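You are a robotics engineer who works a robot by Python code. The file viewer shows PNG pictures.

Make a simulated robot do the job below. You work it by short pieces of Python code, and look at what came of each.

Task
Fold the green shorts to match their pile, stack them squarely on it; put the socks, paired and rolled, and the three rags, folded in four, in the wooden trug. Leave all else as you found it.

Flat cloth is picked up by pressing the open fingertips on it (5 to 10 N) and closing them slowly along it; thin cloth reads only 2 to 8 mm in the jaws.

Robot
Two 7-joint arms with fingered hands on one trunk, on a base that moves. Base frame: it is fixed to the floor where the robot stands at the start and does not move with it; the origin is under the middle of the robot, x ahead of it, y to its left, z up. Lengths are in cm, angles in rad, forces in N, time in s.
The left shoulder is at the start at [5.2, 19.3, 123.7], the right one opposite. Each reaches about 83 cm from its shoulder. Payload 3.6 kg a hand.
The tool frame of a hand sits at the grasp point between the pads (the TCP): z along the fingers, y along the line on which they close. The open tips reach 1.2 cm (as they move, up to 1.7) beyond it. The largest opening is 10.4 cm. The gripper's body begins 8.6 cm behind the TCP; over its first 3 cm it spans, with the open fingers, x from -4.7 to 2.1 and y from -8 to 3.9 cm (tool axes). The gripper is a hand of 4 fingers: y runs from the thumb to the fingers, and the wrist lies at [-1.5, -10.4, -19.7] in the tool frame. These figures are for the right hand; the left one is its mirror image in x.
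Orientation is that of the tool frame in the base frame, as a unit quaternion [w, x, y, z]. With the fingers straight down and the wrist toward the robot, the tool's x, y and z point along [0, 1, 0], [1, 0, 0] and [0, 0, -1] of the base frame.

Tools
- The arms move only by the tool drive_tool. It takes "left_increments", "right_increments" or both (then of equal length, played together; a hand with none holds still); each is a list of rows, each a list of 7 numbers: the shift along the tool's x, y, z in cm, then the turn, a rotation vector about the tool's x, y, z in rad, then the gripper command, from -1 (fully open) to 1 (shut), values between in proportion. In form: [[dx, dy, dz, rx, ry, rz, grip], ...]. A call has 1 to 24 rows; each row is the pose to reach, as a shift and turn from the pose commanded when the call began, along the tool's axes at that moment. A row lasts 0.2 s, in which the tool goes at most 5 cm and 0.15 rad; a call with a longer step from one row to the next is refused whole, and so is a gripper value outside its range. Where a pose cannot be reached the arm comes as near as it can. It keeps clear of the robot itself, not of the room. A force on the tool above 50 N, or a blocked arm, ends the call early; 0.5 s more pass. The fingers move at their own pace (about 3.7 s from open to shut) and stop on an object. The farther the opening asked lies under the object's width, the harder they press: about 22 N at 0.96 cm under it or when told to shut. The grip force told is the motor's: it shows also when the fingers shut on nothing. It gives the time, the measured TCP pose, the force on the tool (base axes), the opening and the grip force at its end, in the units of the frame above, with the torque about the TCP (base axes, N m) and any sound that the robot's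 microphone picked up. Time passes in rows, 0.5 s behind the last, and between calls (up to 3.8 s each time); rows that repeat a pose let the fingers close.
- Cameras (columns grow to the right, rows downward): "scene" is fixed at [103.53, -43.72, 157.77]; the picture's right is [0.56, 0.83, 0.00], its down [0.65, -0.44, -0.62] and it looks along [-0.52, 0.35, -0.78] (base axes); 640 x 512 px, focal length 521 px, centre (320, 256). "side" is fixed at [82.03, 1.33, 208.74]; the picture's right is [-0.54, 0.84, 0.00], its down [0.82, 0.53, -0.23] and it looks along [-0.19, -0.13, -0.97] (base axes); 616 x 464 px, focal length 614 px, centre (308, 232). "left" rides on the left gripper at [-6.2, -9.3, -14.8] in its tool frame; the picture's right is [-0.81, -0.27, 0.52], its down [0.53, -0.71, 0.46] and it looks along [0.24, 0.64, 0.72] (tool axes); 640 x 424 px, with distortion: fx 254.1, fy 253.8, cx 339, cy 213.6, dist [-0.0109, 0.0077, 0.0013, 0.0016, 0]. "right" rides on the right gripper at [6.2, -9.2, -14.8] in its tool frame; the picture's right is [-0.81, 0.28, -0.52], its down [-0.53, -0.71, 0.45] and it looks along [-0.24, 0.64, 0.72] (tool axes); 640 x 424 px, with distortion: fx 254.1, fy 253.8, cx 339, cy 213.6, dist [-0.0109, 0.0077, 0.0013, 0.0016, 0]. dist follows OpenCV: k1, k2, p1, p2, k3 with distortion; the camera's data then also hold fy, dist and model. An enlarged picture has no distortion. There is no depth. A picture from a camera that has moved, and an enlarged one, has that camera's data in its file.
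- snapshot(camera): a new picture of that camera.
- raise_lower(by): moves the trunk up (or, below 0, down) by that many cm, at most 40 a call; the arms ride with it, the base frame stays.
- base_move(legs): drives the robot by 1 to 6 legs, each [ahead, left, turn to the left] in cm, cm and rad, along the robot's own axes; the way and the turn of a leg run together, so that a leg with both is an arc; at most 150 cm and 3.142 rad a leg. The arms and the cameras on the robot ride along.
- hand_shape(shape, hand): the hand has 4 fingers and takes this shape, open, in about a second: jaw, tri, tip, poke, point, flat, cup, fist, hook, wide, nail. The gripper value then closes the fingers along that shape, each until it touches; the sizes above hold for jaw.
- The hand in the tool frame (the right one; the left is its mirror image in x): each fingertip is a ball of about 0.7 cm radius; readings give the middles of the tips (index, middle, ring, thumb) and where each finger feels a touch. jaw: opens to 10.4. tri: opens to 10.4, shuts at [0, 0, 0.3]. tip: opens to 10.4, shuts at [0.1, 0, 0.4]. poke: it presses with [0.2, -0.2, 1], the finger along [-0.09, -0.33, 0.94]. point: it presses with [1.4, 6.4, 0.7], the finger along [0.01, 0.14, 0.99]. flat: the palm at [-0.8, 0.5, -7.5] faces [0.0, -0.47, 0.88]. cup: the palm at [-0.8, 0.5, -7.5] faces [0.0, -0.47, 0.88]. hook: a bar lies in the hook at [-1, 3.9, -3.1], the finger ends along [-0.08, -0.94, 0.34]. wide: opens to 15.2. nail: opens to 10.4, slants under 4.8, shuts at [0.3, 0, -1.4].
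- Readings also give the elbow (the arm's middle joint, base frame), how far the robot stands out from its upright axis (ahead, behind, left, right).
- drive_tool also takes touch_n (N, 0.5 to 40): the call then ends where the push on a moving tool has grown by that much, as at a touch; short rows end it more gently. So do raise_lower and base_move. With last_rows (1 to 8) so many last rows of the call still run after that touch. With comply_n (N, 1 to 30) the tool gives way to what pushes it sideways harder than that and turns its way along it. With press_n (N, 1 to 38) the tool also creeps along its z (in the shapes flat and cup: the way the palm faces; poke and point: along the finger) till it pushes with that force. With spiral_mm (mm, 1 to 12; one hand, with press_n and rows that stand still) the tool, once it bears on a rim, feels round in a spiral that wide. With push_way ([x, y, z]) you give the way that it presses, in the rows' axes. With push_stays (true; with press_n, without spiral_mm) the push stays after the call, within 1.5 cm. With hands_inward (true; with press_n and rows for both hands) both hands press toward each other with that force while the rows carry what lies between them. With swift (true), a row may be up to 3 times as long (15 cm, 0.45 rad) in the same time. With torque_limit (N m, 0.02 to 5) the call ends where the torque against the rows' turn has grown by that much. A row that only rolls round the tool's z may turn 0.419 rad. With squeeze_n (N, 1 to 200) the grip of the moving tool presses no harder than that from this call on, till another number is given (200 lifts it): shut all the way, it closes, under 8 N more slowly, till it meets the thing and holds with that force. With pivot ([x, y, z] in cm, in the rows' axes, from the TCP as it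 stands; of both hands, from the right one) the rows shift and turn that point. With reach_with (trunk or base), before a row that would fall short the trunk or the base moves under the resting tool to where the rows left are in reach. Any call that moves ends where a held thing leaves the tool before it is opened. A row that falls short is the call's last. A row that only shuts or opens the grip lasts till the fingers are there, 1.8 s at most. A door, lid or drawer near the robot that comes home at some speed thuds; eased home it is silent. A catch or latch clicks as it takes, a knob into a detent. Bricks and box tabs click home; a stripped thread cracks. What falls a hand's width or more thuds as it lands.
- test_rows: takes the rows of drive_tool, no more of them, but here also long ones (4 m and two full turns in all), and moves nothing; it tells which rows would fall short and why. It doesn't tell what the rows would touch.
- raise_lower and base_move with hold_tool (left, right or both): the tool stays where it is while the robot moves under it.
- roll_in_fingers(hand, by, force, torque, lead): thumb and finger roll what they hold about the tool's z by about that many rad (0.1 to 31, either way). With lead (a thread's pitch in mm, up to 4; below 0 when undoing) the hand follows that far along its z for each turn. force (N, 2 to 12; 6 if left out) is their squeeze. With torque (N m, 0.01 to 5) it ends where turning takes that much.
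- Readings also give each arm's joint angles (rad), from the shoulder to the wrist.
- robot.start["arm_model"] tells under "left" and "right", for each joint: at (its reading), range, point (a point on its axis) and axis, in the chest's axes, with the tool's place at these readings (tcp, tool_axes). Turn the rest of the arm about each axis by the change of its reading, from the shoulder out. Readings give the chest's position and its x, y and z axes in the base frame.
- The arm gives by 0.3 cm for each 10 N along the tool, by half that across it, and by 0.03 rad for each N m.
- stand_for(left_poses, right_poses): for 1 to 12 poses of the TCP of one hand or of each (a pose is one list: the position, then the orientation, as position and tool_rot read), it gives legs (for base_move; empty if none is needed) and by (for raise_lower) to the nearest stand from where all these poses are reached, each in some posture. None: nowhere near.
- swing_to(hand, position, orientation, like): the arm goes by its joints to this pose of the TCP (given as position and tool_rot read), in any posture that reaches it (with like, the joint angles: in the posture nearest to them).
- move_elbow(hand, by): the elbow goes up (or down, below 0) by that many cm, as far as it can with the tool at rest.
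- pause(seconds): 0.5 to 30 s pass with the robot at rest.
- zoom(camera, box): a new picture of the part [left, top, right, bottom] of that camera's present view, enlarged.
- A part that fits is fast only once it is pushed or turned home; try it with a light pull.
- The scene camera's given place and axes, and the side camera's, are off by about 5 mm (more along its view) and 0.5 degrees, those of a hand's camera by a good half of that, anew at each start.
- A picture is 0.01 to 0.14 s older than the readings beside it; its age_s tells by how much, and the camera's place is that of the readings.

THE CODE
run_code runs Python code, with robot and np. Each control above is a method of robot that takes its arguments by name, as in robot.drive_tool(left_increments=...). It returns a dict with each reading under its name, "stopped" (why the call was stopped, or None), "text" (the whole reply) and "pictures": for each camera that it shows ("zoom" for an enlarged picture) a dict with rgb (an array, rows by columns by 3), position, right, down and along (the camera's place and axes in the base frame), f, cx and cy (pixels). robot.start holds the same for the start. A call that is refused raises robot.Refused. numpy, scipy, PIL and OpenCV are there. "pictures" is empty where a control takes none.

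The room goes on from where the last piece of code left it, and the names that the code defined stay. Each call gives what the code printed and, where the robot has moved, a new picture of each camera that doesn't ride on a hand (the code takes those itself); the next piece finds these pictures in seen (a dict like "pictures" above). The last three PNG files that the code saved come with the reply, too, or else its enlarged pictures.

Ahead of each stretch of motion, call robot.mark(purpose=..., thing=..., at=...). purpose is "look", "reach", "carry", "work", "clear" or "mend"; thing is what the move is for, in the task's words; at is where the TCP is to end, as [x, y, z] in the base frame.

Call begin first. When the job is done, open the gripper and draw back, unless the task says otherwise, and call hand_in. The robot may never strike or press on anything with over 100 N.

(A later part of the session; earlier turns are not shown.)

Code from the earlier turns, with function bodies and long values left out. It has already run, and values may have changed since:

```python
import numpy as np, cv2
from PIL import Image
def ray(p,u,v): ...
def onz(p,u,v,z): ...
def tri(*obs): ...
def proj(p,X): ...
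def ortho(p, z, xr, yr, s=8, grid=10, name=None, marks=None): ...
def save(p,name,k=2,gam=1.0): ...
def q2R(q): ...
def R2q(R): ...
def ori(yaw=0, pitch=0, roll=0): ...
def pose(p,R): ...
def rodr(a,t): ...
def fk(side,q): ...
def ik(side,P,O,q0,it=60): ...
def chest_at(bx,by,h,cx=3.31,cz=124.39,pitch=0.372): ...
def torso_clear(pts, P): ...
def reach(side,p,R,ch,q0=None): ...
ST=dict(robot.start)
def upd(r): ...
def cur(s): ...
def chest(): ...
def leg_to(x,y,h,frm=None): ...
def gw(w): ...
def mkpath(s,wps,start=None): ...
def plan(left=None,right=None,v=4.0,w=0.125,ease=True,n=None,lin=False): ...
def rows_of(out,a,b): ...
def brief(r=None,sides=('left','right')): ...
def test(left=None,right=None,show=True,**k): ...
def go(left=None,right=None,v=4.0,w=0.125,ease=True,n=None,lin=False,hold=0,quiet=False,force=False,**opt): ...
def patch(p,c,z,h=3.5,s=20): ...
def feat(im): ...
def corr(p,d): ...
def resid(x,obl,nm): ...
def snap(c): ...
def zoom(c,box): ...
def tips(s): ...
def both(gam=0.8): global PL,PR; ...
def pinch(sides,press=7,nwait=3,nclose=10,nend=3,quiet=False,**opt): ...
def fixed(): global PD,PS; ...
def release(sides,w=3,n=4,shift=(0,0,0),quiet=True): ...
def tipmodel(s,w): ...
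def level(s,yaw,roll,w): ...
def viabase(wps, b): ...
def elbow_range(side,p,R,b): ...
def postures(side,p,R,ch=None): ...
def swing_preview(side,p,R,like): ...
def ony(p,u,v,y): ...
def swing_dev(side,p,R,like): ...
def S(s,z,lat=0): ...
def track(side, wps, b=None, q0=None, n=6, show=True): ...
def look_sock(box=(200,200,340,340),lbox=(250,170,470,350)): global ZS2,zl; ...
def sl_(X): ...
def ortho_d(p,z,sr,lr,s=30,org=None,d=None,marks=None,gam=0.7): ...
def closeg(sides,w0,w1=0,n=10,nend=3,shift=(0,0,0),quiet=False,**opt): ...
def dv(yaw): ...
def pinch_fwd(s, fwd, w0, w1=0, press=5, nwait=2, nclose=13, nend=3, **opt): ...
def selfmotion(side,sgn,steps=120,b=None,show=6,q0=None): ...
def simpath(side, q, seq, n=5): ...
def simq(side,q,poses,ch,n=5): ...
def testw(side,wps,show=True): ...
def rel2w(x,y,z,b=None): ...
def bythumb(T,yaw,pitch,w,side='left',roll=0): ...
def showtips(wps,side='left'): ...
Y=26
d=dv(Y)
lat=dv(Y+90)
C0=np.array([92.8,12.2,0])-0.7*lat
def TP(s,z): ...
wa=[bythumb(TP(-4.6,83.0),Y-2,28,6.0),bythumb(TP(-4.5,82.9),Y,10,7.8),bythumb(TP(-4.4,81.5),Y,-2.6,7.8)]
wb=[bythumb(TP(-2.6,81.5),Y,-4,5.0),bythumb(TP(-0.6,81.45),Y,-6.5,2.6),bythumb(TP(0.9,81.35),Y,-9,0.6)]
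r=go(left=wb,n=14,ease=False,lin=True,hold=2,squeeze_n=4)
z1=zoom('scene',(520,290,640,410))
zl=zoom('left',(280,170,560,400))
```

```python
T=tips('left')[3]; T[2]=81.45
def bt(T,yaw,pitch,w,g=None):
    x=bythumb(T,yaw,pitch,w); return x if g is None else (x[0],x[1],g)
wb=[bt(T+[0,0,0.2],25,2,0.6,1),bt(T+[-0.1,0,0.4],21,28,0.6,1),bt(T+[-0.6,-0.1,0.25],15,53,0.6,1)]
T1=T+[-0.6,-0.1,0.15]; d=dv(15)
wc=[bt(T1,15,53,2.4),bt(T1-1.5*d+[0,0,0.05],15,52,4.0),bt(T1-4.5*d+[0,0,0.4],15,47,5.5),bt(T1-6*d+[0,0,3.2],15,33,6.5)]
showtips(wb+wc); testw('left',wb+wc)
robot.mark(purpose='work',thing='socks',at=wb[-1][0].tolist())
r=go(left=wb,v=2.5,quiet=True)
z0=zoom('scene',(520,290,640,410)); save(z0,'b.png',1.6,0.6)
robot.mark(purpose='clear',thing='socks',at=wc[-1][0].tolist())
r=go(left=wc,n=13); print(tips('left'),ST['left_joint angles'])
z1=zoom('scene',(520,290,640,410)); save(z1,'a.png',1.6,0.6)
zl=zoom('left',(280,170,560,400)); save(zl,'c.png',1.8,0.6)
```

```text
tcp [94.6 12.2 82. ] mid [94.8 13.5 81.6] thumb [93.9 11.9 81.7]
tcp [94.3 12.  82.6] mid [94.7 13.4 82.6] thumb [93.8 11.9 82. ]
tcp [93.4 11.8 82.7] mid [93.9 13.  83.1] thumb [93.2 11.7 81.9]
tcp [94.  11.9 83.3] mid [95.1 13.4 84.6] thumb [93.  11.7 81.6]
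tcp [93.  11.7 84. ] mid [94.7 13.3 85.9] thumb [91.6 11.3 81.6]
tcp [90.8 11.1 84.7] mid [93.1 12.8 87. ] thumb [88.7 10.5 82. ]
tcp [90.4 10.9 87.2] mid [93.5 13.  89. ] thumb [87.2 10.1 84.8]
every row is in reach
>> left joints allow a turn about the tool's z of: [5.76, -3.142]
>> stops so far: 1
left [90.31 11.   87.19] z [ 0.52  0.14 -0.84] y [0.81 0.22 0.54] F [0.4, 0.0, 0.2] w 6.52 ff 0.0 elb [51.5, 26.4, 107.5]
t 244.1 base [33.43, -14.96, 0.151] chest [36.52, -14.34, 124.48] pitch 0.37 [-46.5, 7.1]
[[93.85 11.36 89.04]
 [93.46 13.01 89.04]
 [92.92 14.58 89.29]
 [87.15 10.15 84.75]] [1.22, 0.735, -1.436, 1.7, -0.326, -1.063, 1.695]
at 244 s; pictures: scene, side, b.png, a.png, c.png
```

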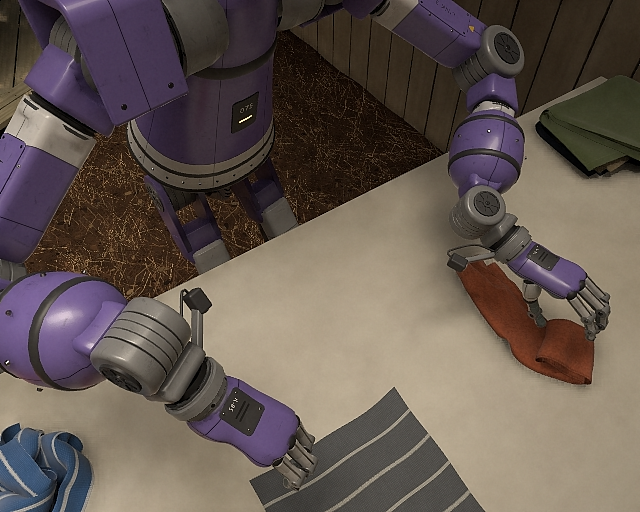

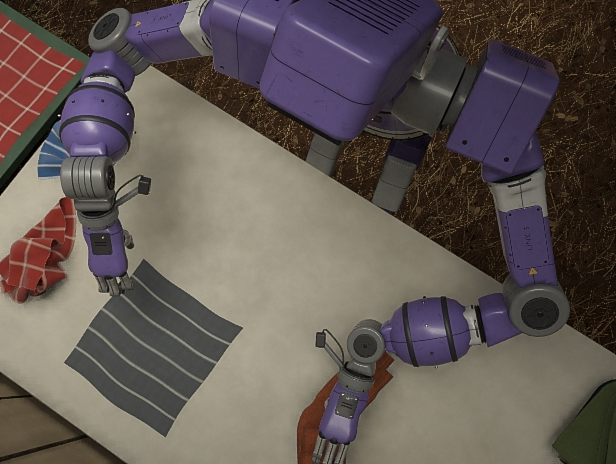

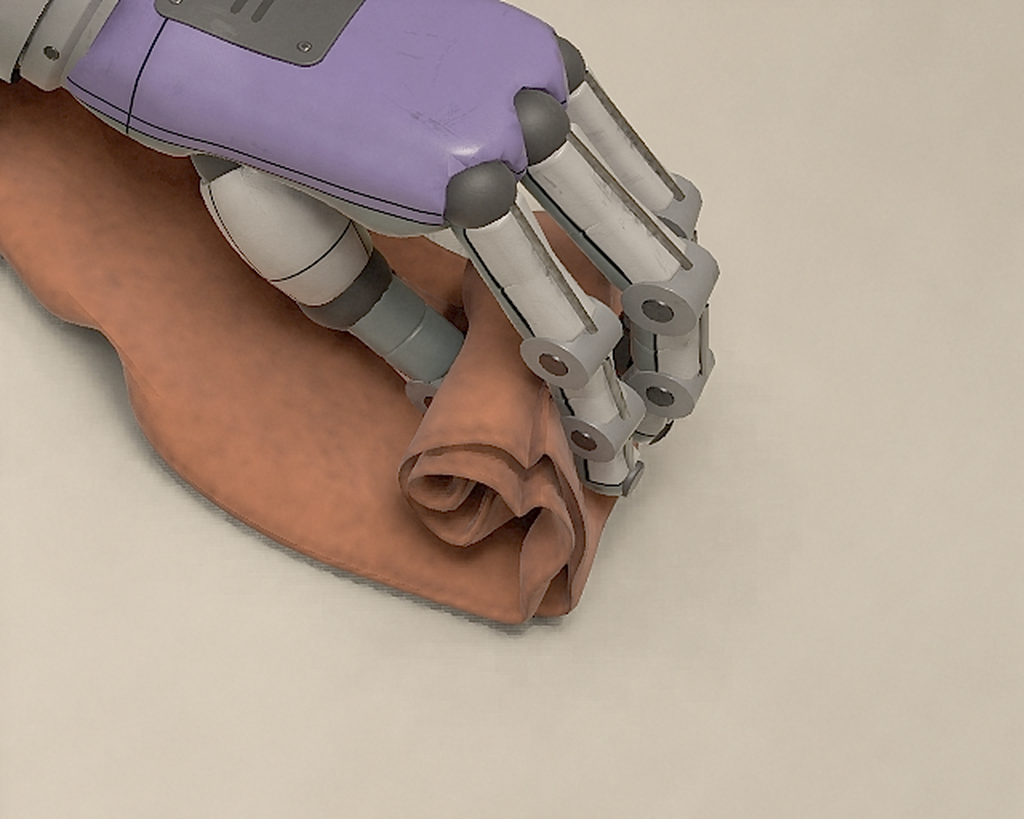

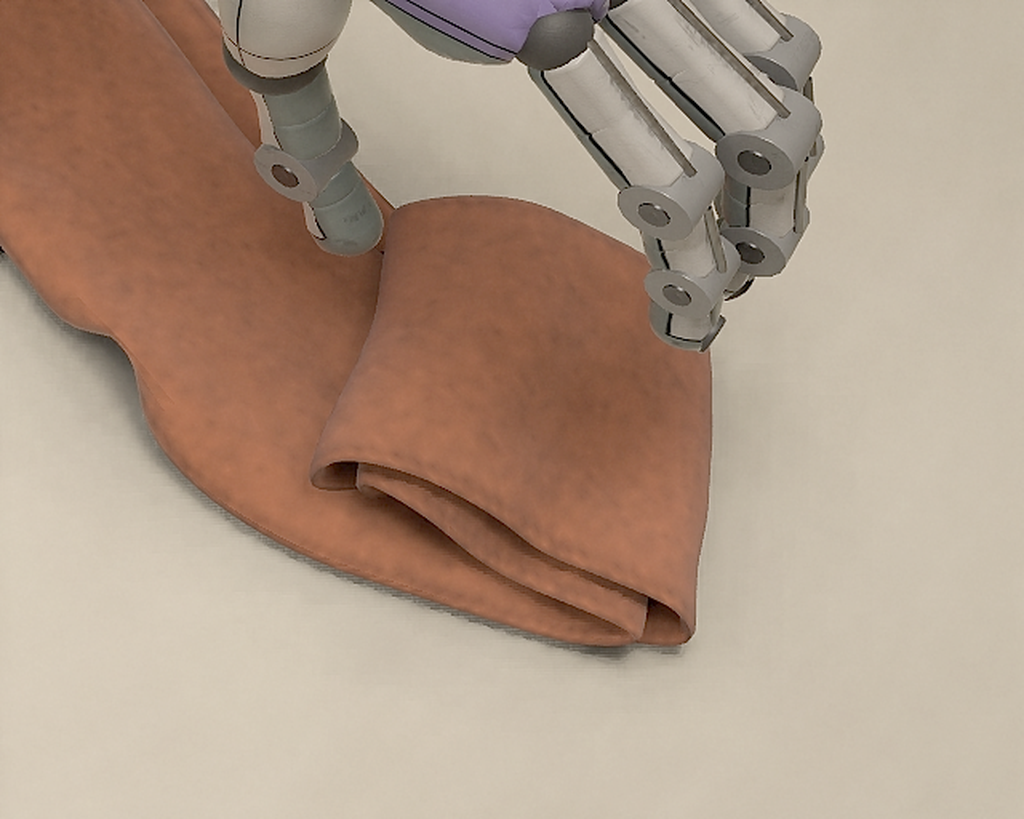

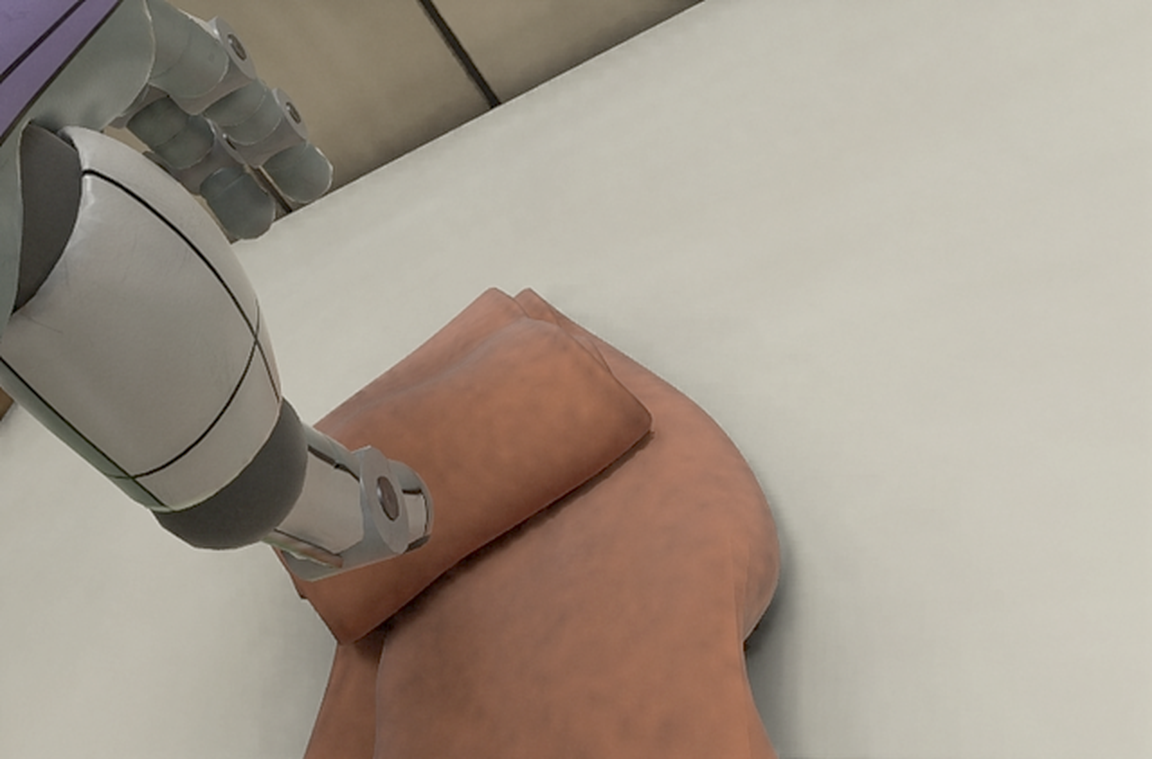

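```python
z2=zoom('scene',(530,340,600,396)); save(z2,'a.png',1.8,0.45)
PR=snap('right'); u,v,_=proj(PR,np.array([92,9,81.])); print(u,v,PR['position'])
if 0<v<424 and 0<u<640:
    zr=zoom('right',(max(0,u-40),max(0,v-26),u+40,max(0,v-26)+53)); save(zr,'b.png',1.8,0.5)
print('near-right',tri((z1,313/1.6,478/1.6),(zl,652/1.8,425/1.8)),'far-right',tri((z1,690/1.6,620/1.6),(zl,493/1.8,289/1.8)))
im1=ortho(z1,81.3,(80,104),(0,22),s=30,grid=2); im2=ortho(zl,81.3,(80,104),(0,22),s=30,grid=2); Image.fromarray(np.hstack([im1,im2])).save('c.png')
```

```text
185.73178748753867 22.22040902631946 [ 71.7631408  -37.52155279 110.31387631]
near-right (array([90.75,  6.55, 81.39]), [0.14, 0.14]) far-right (array([98.06, 11.07, 81.27]), [0.1, 0.1])
at 244 s; pictures: a.png, b.png, c.png
```

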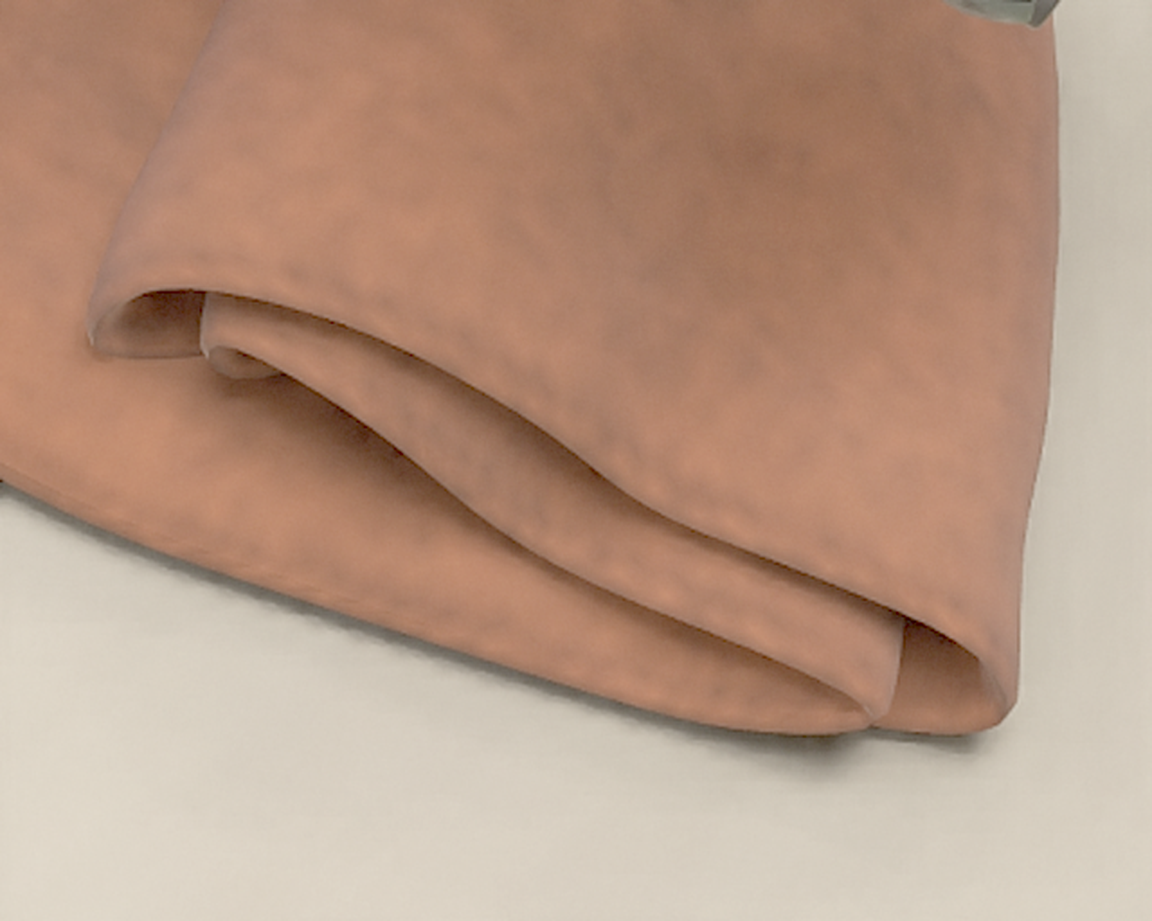

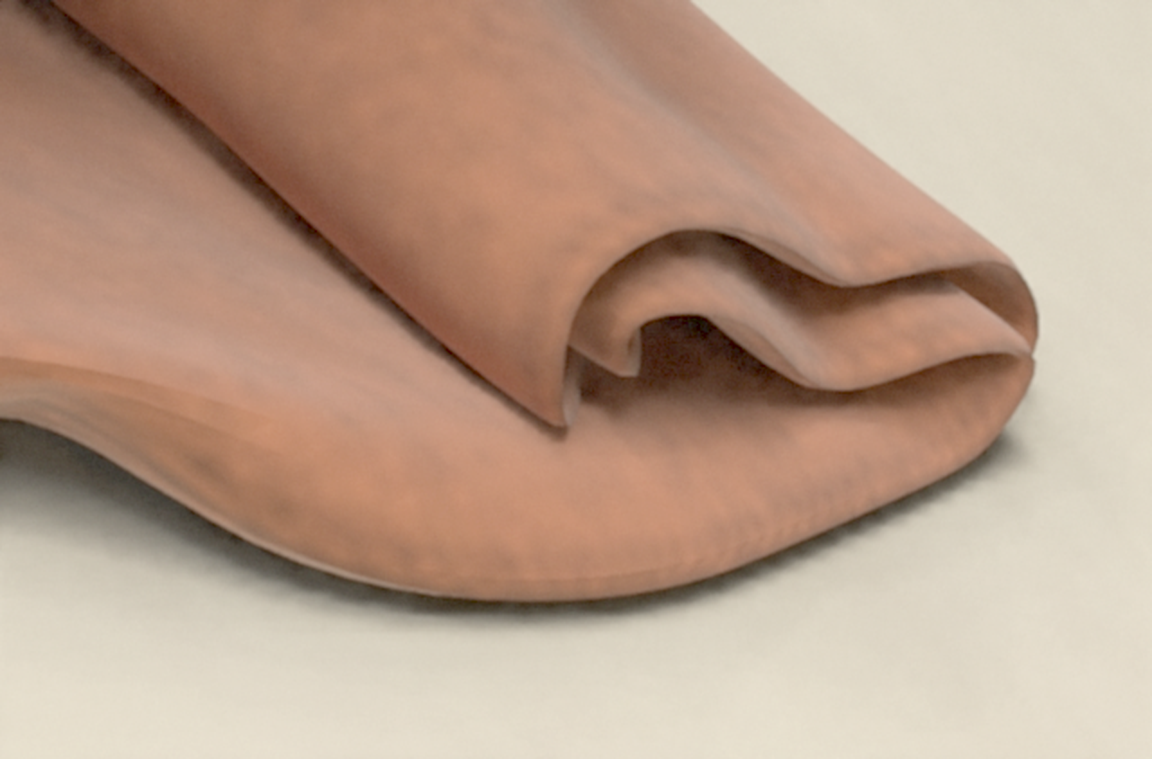

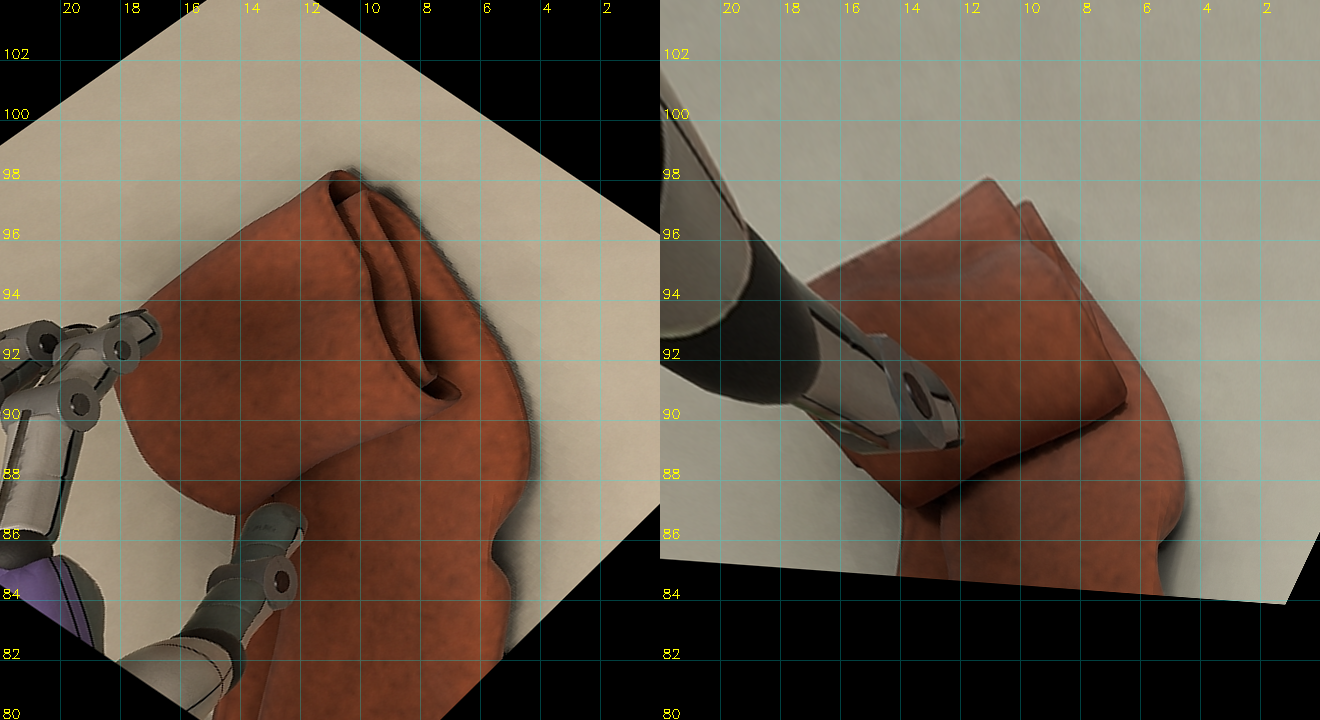

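```python
Y=30; d=dv(Y); lat=dv(Y+90); C0=np.array([88.8,10.3,0])+0.1*lat
wa=[bt(TP(-1.4,83.3),26,15,5.2),bt(TP(-1.3,81.05),Y,4.0,5.0)]
wb=[bt(TP(-1.3,81.05),Y,3.2,7.4),bt(TP(-1.3,81.05),Y,2.7,9.8)]
showtips(wa+wb); ok=testw('left',wa+wb)
assert ok
robot.mark(purpose='reach',thing='socks',at=wa[-1][0].tolist())
r=go(left=wa,v=2.5); print(tips('left'))
zr=zoom('right',(146,0,226,53)); save(zr,'c.png',1.8,0.5)
robot.mark(purpose='work',thing='socks',at=wb[-1][0].tolist())
r=go(left=wb,n=10,ease=False,lin=True,squeeze_n=10); print(tips('left'),ST['left_joint angles'])
z1=zoom('scene',(520,290,640,410)); save(z1,'a.png',1.6,0.6)
zr=zoom('right',(146,0,236,60)); save(zr,'b.png',1.8,0.5)
```

```text
tcp [90.4 11.1 84.4] mid [92.9 13.6 84.9] thumb [87.5  9.7 83.3]
tcp [90.4 11.3 81.5] mid [92.7 14.  81.3] thumb [87.6  9.7 81. ]
tcp [91.5 12.  81.5] mid [94.8 15.2 81.4] thumb [87.6  9.7 81. ]
tcp [92.5 12.6 81.5] mid [96.8 16.4 81.4] thumb [87.6  9.7 81. ]
every row is in reach
>> left joints allow a turn about the tool's z of: [0.873, -1.222]
>> stops so far: 1
left [90.57 11.32 81.73] z [ 0.07  0.04 -1.  ] y [0.86 0.5  0.08] F [0.7, 0.3, 4.7] w 4.97 ff 0.1 elb [56.2, 22.3, 107.9]
t 245.6 base [33.43, -14.96, 0.151] chest [36.49, -14.36, 124.5] pitch 0.37 [-46.5, 7.1]
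[[93.67 12.36 81.67]
 [92.84 13.95 81.53]
 [92.   15.41 81.91]
 [87.76  9.64 81.16]]
>> left joints allow a turn about the tool's z of: [0.873, -1.047]
>> stops so far: 1
left [92.43 12.59 81.36] z [ 0.04  0.02 -1.  ] y [0.86 0.5  0.04] F [-0.4, 0.2, 2.5] w 9.5 ff 0.1 elb [57.4, 21.4, 108.6]
t 248.1 base [33.43, -14.96, 0.151] chest [36.49, -14.36, 124.5] pitch 0.37 [-46.5, 7.1]
[[97.43 14.87 81.27]
 [96.73 16.37 81.14]
 [95.87 17.75 81.57]
 [87.12  9.5  81.05]] [1.361, 0.515, -1.361, 1.25, 0.429, -1.096, 1.361]
at 249 s; pictures: scene, side, c.png, a.png, b.png
```

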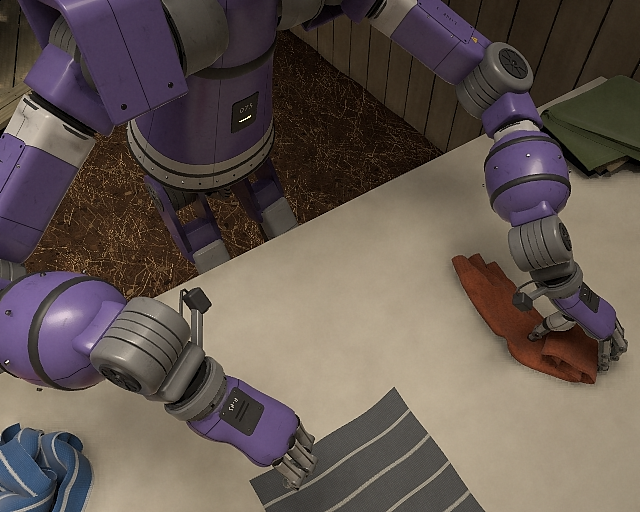

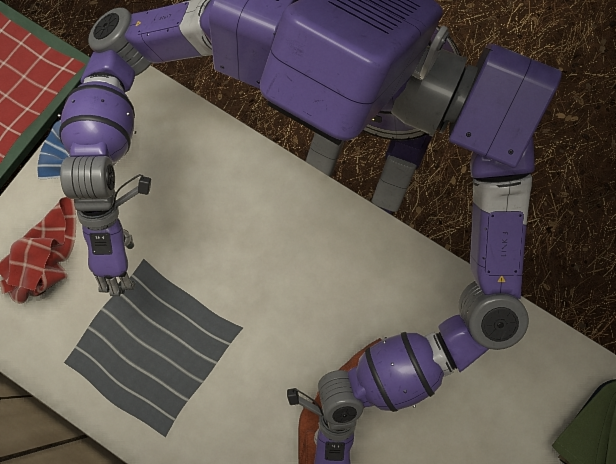

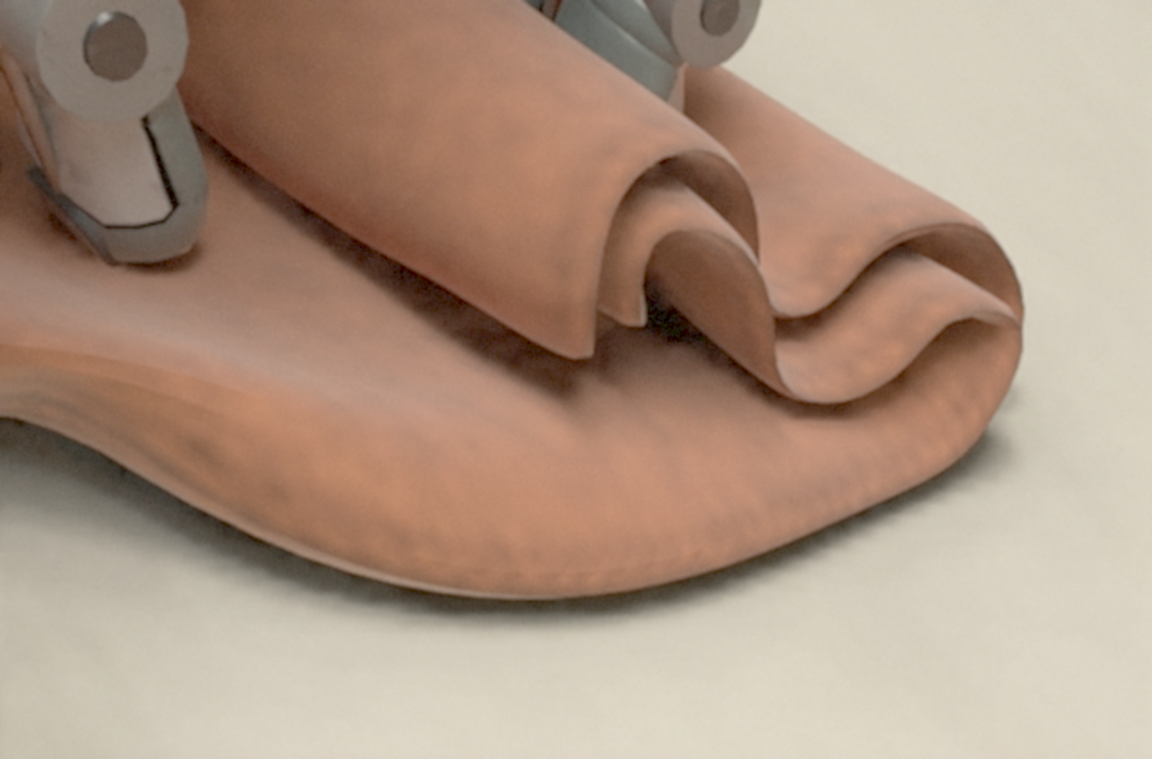

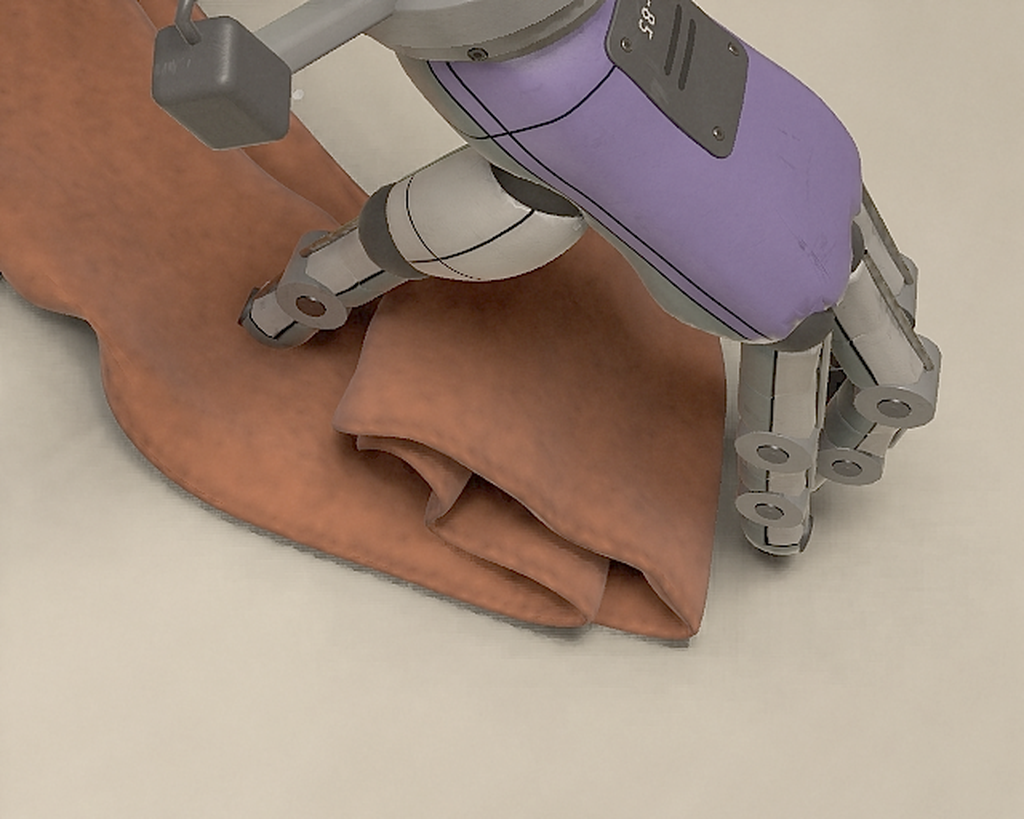

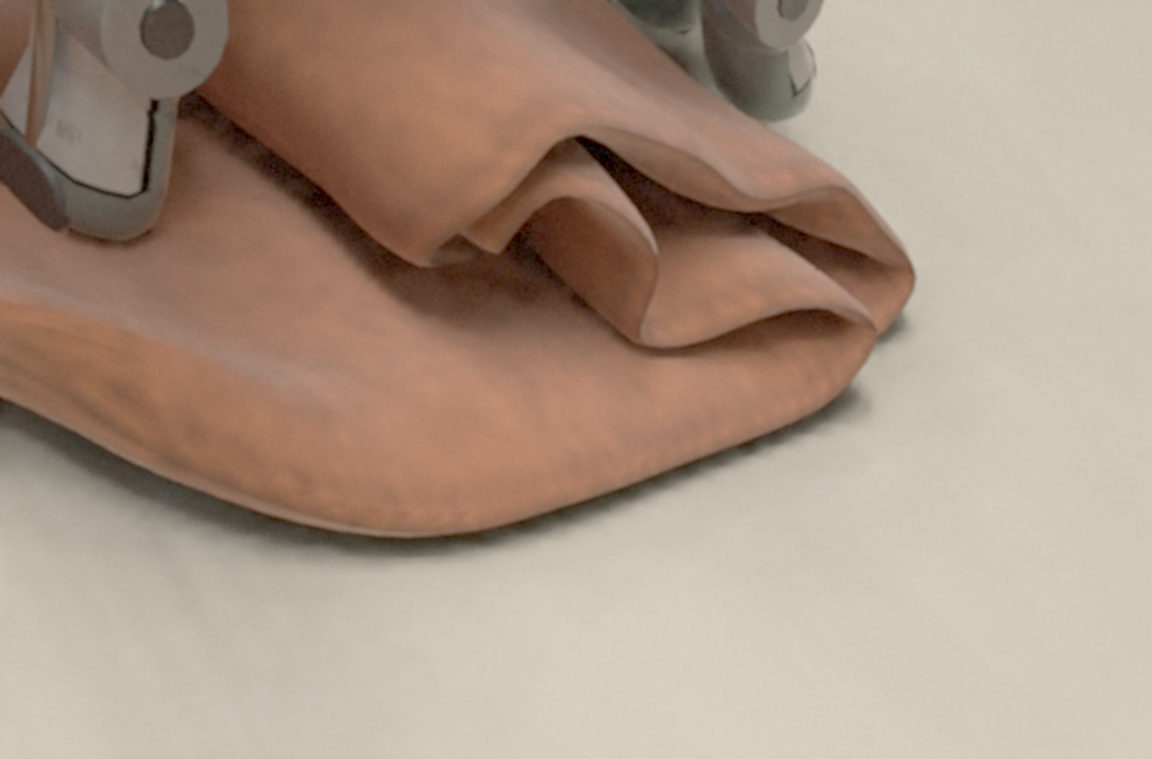

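```python
def T2(a,b): 
    P,e=tri((z1,a[0]/1.6,a[1]/1.6),(zr,b[0]/1.8,b[1]/1.8)); q=P-C0; return P.round(1),'s',round(q@d,1),'lat',round(q@lat,1),e
for n_,a,b in [('Bnear',(337,430),(425,265)),('Anear',(360,447),(497,253)),('Avalley',(428,528),(643,343)),('Afar',(590,622),(875,327)),('Bfar',(697,632),(913,278)),('Btop',(420,437),(580,137)),('Bvalley',(575,545),(760,212))]:
    print(n_,T2(a,b))
zl=zoom('left',(280,150,560,400)); save(zl,'c.png',1.8,0.6)
ortho(zl,81.8,(80,104),(0,22),s=30,grid=2,name='b.png');
```

```text
Bnear (array([90.4,  7.7, 81.9]), 's', np.float64(0.1), 'lat', np.float64(-3.1), [0.1, 0.1])
Anear (array([91.1,  7.5, 82.4]), 's', np.float64(0.6), 'lat', np.float64(-3.7), [0.11, 0.11])
Avalley (array([93.2,  8. , 81.3]), 's', np.float64(2.6), 'lat', np.float64(-4.3), [0.07, 0.07])
Afar (array([96.8,  9.2, 81.3]), 's', np.float64(6.4), 'lat', np.float64(-5.0), [0.02, 0.02])
Bfar (array([98.3, 11.4, 80.8]), 's', np.float64(8.8), 'lat', np.float64(-4.0), [0.06, 0.06])
Btop (array([92. ,  7.7, 83.9]), 's', np.float64(1.5), 'lat', np.float64(-3.9), [0.17, 0.17])
Bvalley (array([95.4, 10. , 82. ]), 's', np.float64(5.6), 'lat', np.float64(-3.7), [0.02, 0.02])
at 249 s; pictures: c.png, b.png
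```

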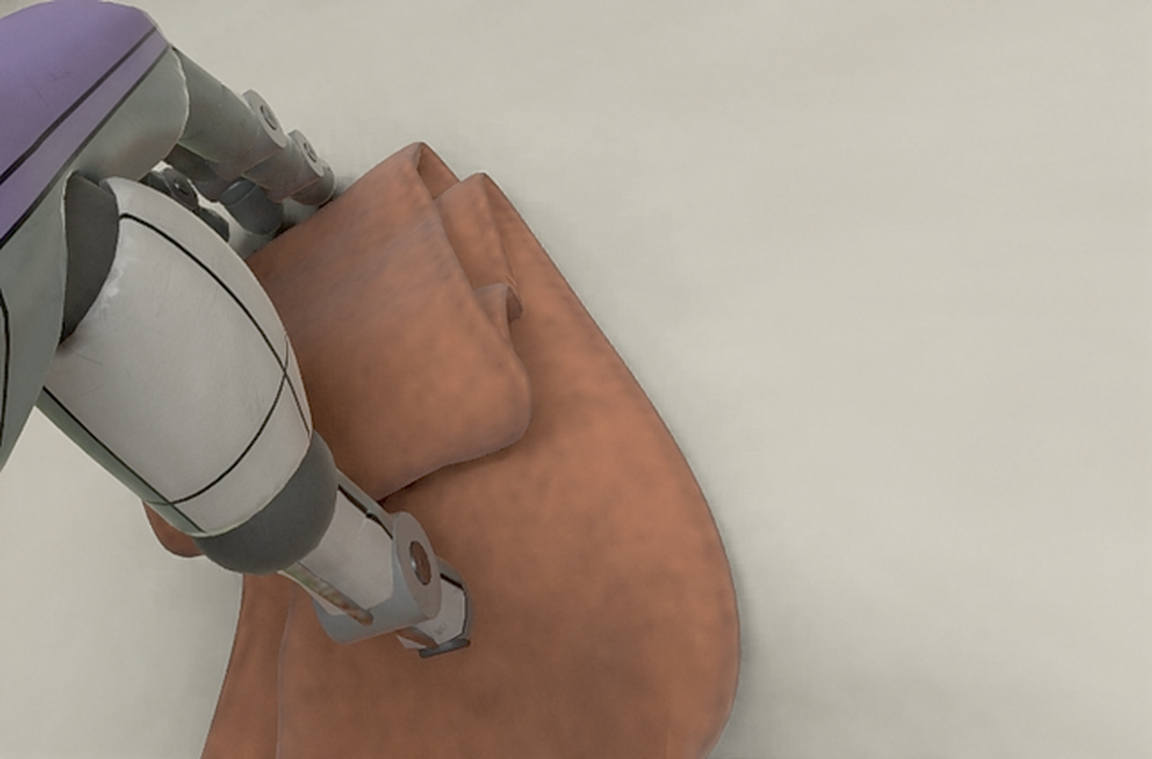

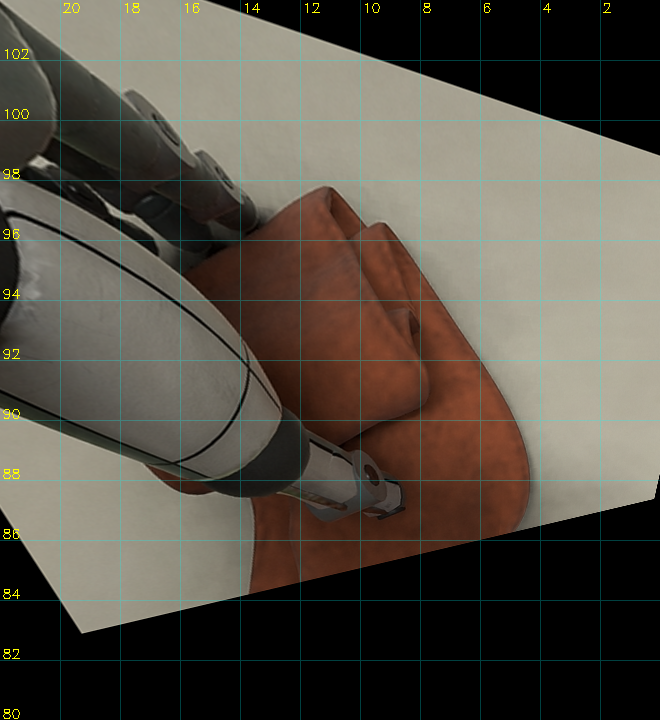

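```python
C0=np.array([88.8,10.3,0])-0.2*lat
wa=[bt(TP(-1.4,83.0),Y,14,7.5),bt(TP(-1.2,83.2),Y,13,5.0),bt(TP(-1.1,81.5),Y,4.0,4.1)]
wb=[bt(TP(-0.3,81.5),Y,5,2.2),bt(TP(0.6,81.5),Y,7,0.5,1)]
wc=[bt(TP(3.2,83.4),27,20,0.5,1),bt(TP(7.5,83.0),21,40,0.5,1),bt(TP(10.4,81.6),15,53,0.5,1)]
showtips(wa+wb+wc); assert testw('left',wa+wb+wc)
robot.mark(purpose='reach',thing='socks',at=wa[-1][0].tolist())
r=go(left=wa,n=11,quiet=True); print(tips('left'))
robot.mark(purpose='work',thing='socks',at=wc[-1][0].tolist())
r=go(left=wb,n=8,ease=False,lin=True,hold=3,squeeze_n=8); print(tips('left'))
zr=zoom('right',(146,0,236,60)); save(zr,'c.png',1.8,0.5)
r=go(left=wc,v=2.0); print(tips('left'),ST['left_joint angles'])
z1=zoom('scene',(520,290,640,410)); save(z1,'a.png',1.6,0.6)
zr=zoom('right',(160,0,250,60)); save(zr,'b.png',1.8,0.5)
```

```text
tcp [91.4 11.6 84.3] mid [94.7 14.8 85. ] thumb [87.7  9.4 83. ]
tcp [90.6 11.1 84.2] mid [92.8 13.7 84.5] thumb [87.9  9.5 83.2]
tcp [90.4 11.  81.9] mid [92.2 13.3 81.7] thumb [87.9  9.6 81.5]
tcp [90.2 10.9 81.9] mid [91.3 12.8 81.7] thumb [88.6 10.  81.5]
tcp [90.2 10.9 81.9] mid [90.4 12.3 81.6] thumb [89.6 10.6 81.5]
tcp [92.4 12.1 84. ] mid [92.7 13.5 83.9] thumb [91.9 11.8 83.5]
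tcp [95.9 14.1 83.9] mid [96.3 15.4 84. ] thumb [95.6 13.9 83.2]
tcp [98.3 15.4 82.6] mid [98.7 16.7 82.9] thumb [98.1 15.4 81.8]
every row is in reach
[[92.87 11.72 81.68]
 [92.17 13.31 81.69]
 [91.06 14.54 82.05]
 [88.    9.52 81.43]]
>> left_mean force: [1.1, 1.0, 3.73]
>> right_mean force: [0.14, -0.07, 0.1]
>> left joints allow a turn about the tool's z of: [1.047, -1.396]
>> stops so far: 1
left [90.23 10.87 81.96] z [ 0.11  0.06 -0.99] y [0.86 0.5  0.12] F [0.8, 0.8, 3.5] w 0.0 ff 8.2 elb [56.0, 22.4, 107.9]
t 254.2 base [33.43, -14.96, 0.151] chest [36.48, -14.36, 124.53] pitch 0.369 [-46.5, 7.1]
[[90.75 10.49 81.62]
 [90.14 12.13 81.69]
 [89.   13.29 81.86]
 [88.83 10.06 81.28]]
>> left joints allow a turn about the tool's z of: [1.92, -5.236]
>> stops so far: 1
left [98.19 15.42 82.49] z [ 0.77  0.2  -0.6 ] y [0.59 0.15 0.8 ] F [-0.2, 0.2, 2.1] w 0.0 ff 7.8 elb [54.8, 19.0, 103.6]
t 256.6 base [33.43, -14.96, 0.151] chest [36.45, -14.36, 124.57] pitch 0.368 [-46.5, 7.1]
[[98.97 14.99 82.64]
 [98.59 16.74 82.58]
 [97.72 18.05 82.42]
 [97.67 15.33 81.08]] [1.173, 0.449, -1.504, 0.935, -1.037, -0.895, 2.388]
at 257 s; pictures: scene, side, c.png, a.png, b.png
```

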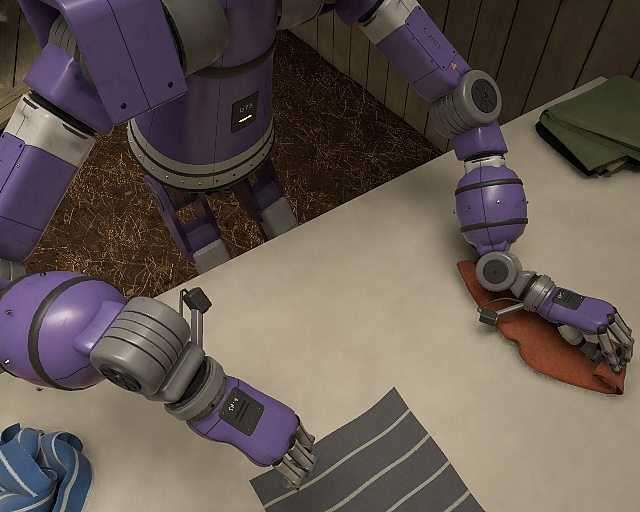

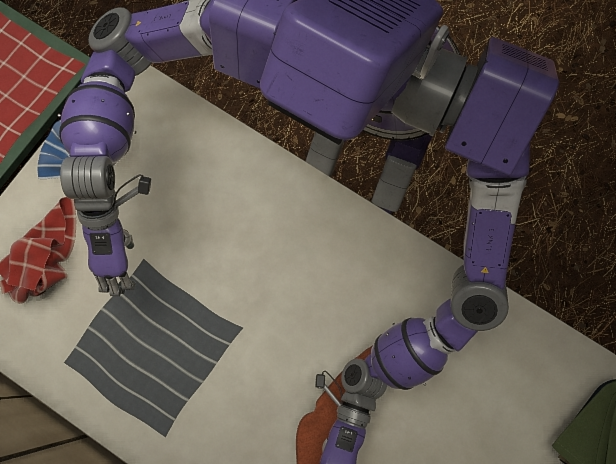

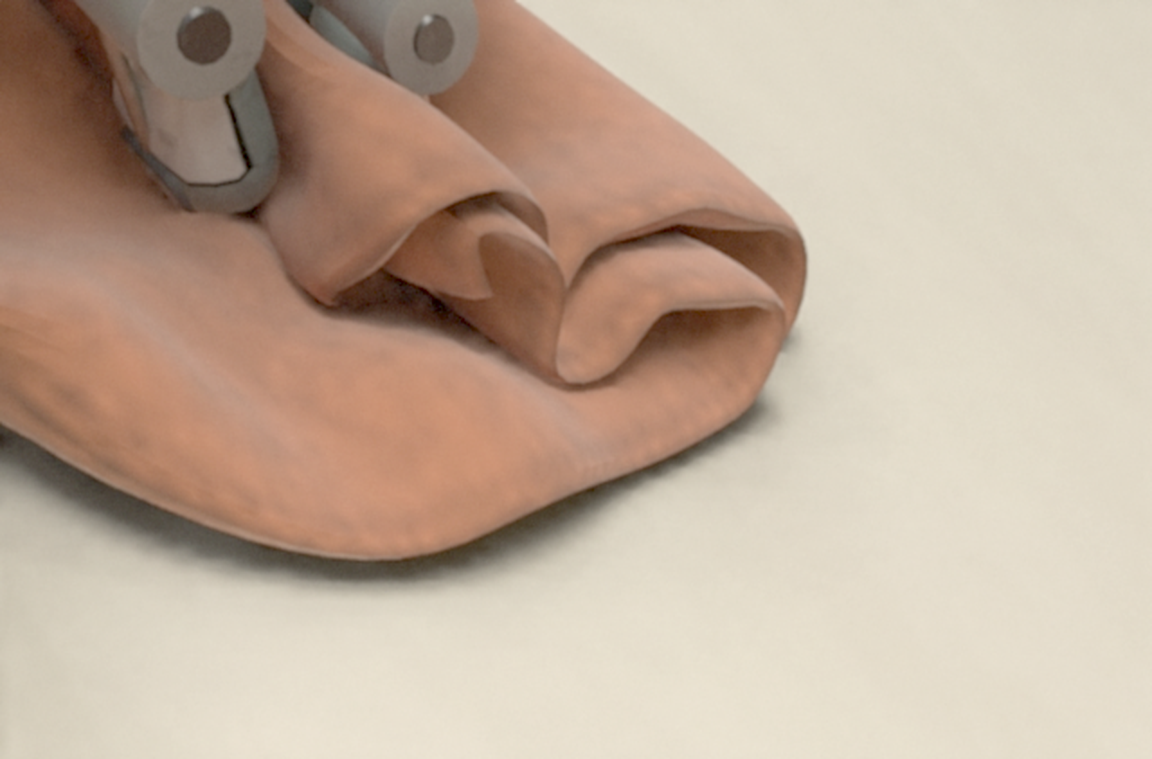

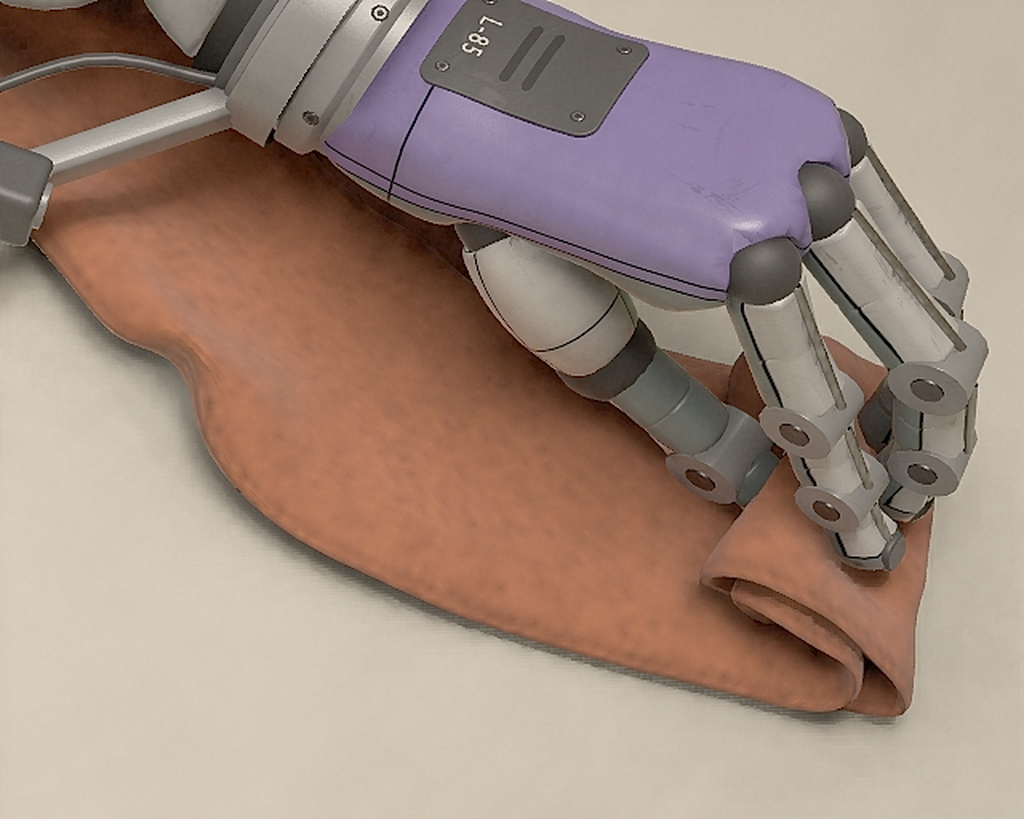

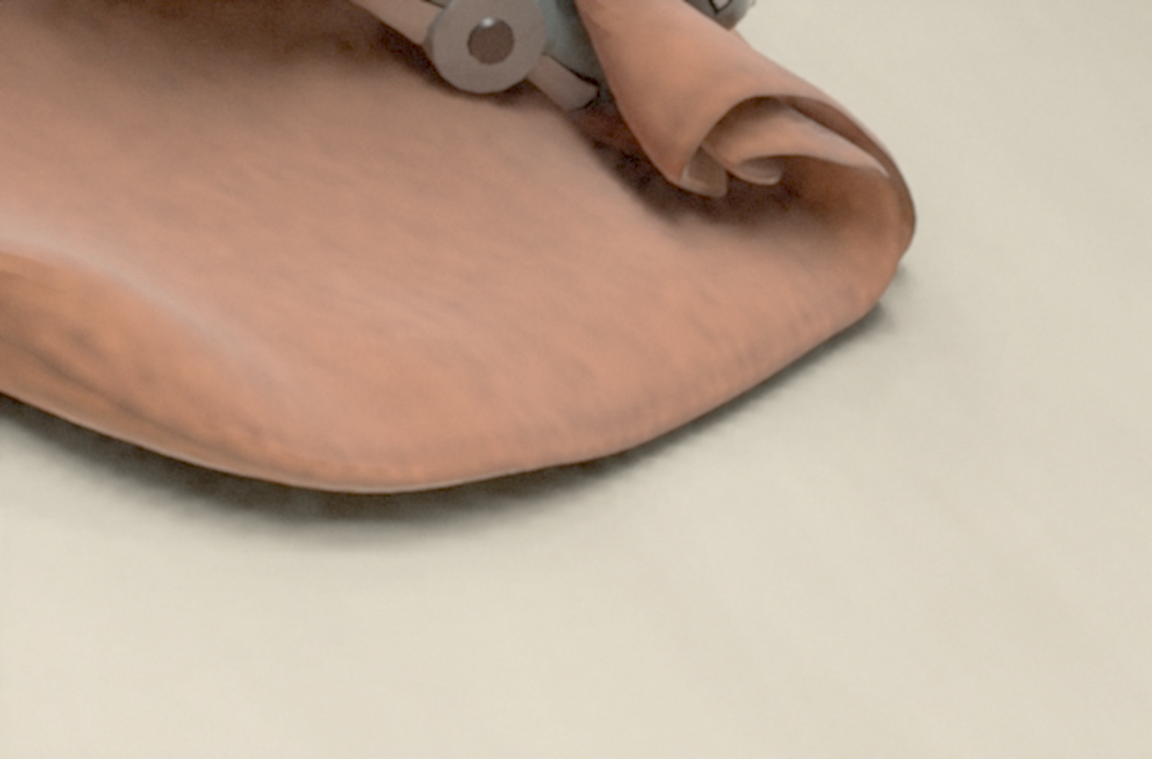

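```python
T1=tips('left')[3].copy(); T1[2]=81.5; d=dv(15)
wc=[bt(T1,15,53,1.2),bt(T1-0.2*d+[0,0,0.05],15,53,2.8),bt(T1-2.0*d+[0,0,0.1],15,51,4.2),bt(T1-4.0*d+[0,0,0.6],15,45,4.6),bt(T1-4.2*d+[0,0,3.8],15,25,4.6)]
showtips(wc); assert testw('left',wc)
robot.mark(purpose='clear',thing='socks',at=wc[-1][0].tolist())
r=go(left=wc,n=14); print(tips('left'),ST['left_joint angles'])
z1=zoom('scene',(540,310,640,410)); save(z1,'a.png',1.6,0.6)
zr=zoom('right',(160,0,250,60)); save(zr,'b.png',1.8,0.5)
zl=zoom('left',(280,170,560,400)); save(zl,'c.png',1.8,0.6)
```

```text
tcp [98.2 15.5 82.7] mid [99.  16.9 83.6] thumb [97.7 15.3 81.5]
tcp [98.5 15.6 83.4] mid [99.8 17.1 84.9] thumb [97.5 15.3 81.6]
tcp [97.3 15.2 84. ] mid [99.  16.9 85.9] thumb [95.7 14.8 81.6]
tcp [95.7 14.8 84.4] mid [97.8 16.5 86.3] thumb [93.8 14.3 82.1]
tcp [96.2 14.9 86.8] mid [98.7 16.8 87.7] thumb [93.6 14.2 85.3]
every row is in reach
>> left joints allow a turn about the tool's z of: [1.92, -1.92]
>> stops so far: 1
left [96.27 14.99 86.76] z [ 0.41  0.11 -0.91] y [0.88 0.24 0.42] F [0.4, 0.3, 0.3] w 4.55 ff 0.2 elb [55.3, 25.3, 110.5]
t 259.7 base [33.43, -14.96, 0.151] chest [36.51, -14.35, 124.5] pitch 0.37 [-46.5, 7.1]
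[[99.16 15.19 87.66]
 [98.66 16.79 87.64]
 [98.36 18.35 87.94]
 [93.69 14.33 85.24]] [1.405, 0.668, -1.501, 1.396, -0.007, -0.824, 1.574]
at 260 s; pictures: scene, side, a.png, b.png, c.png
```

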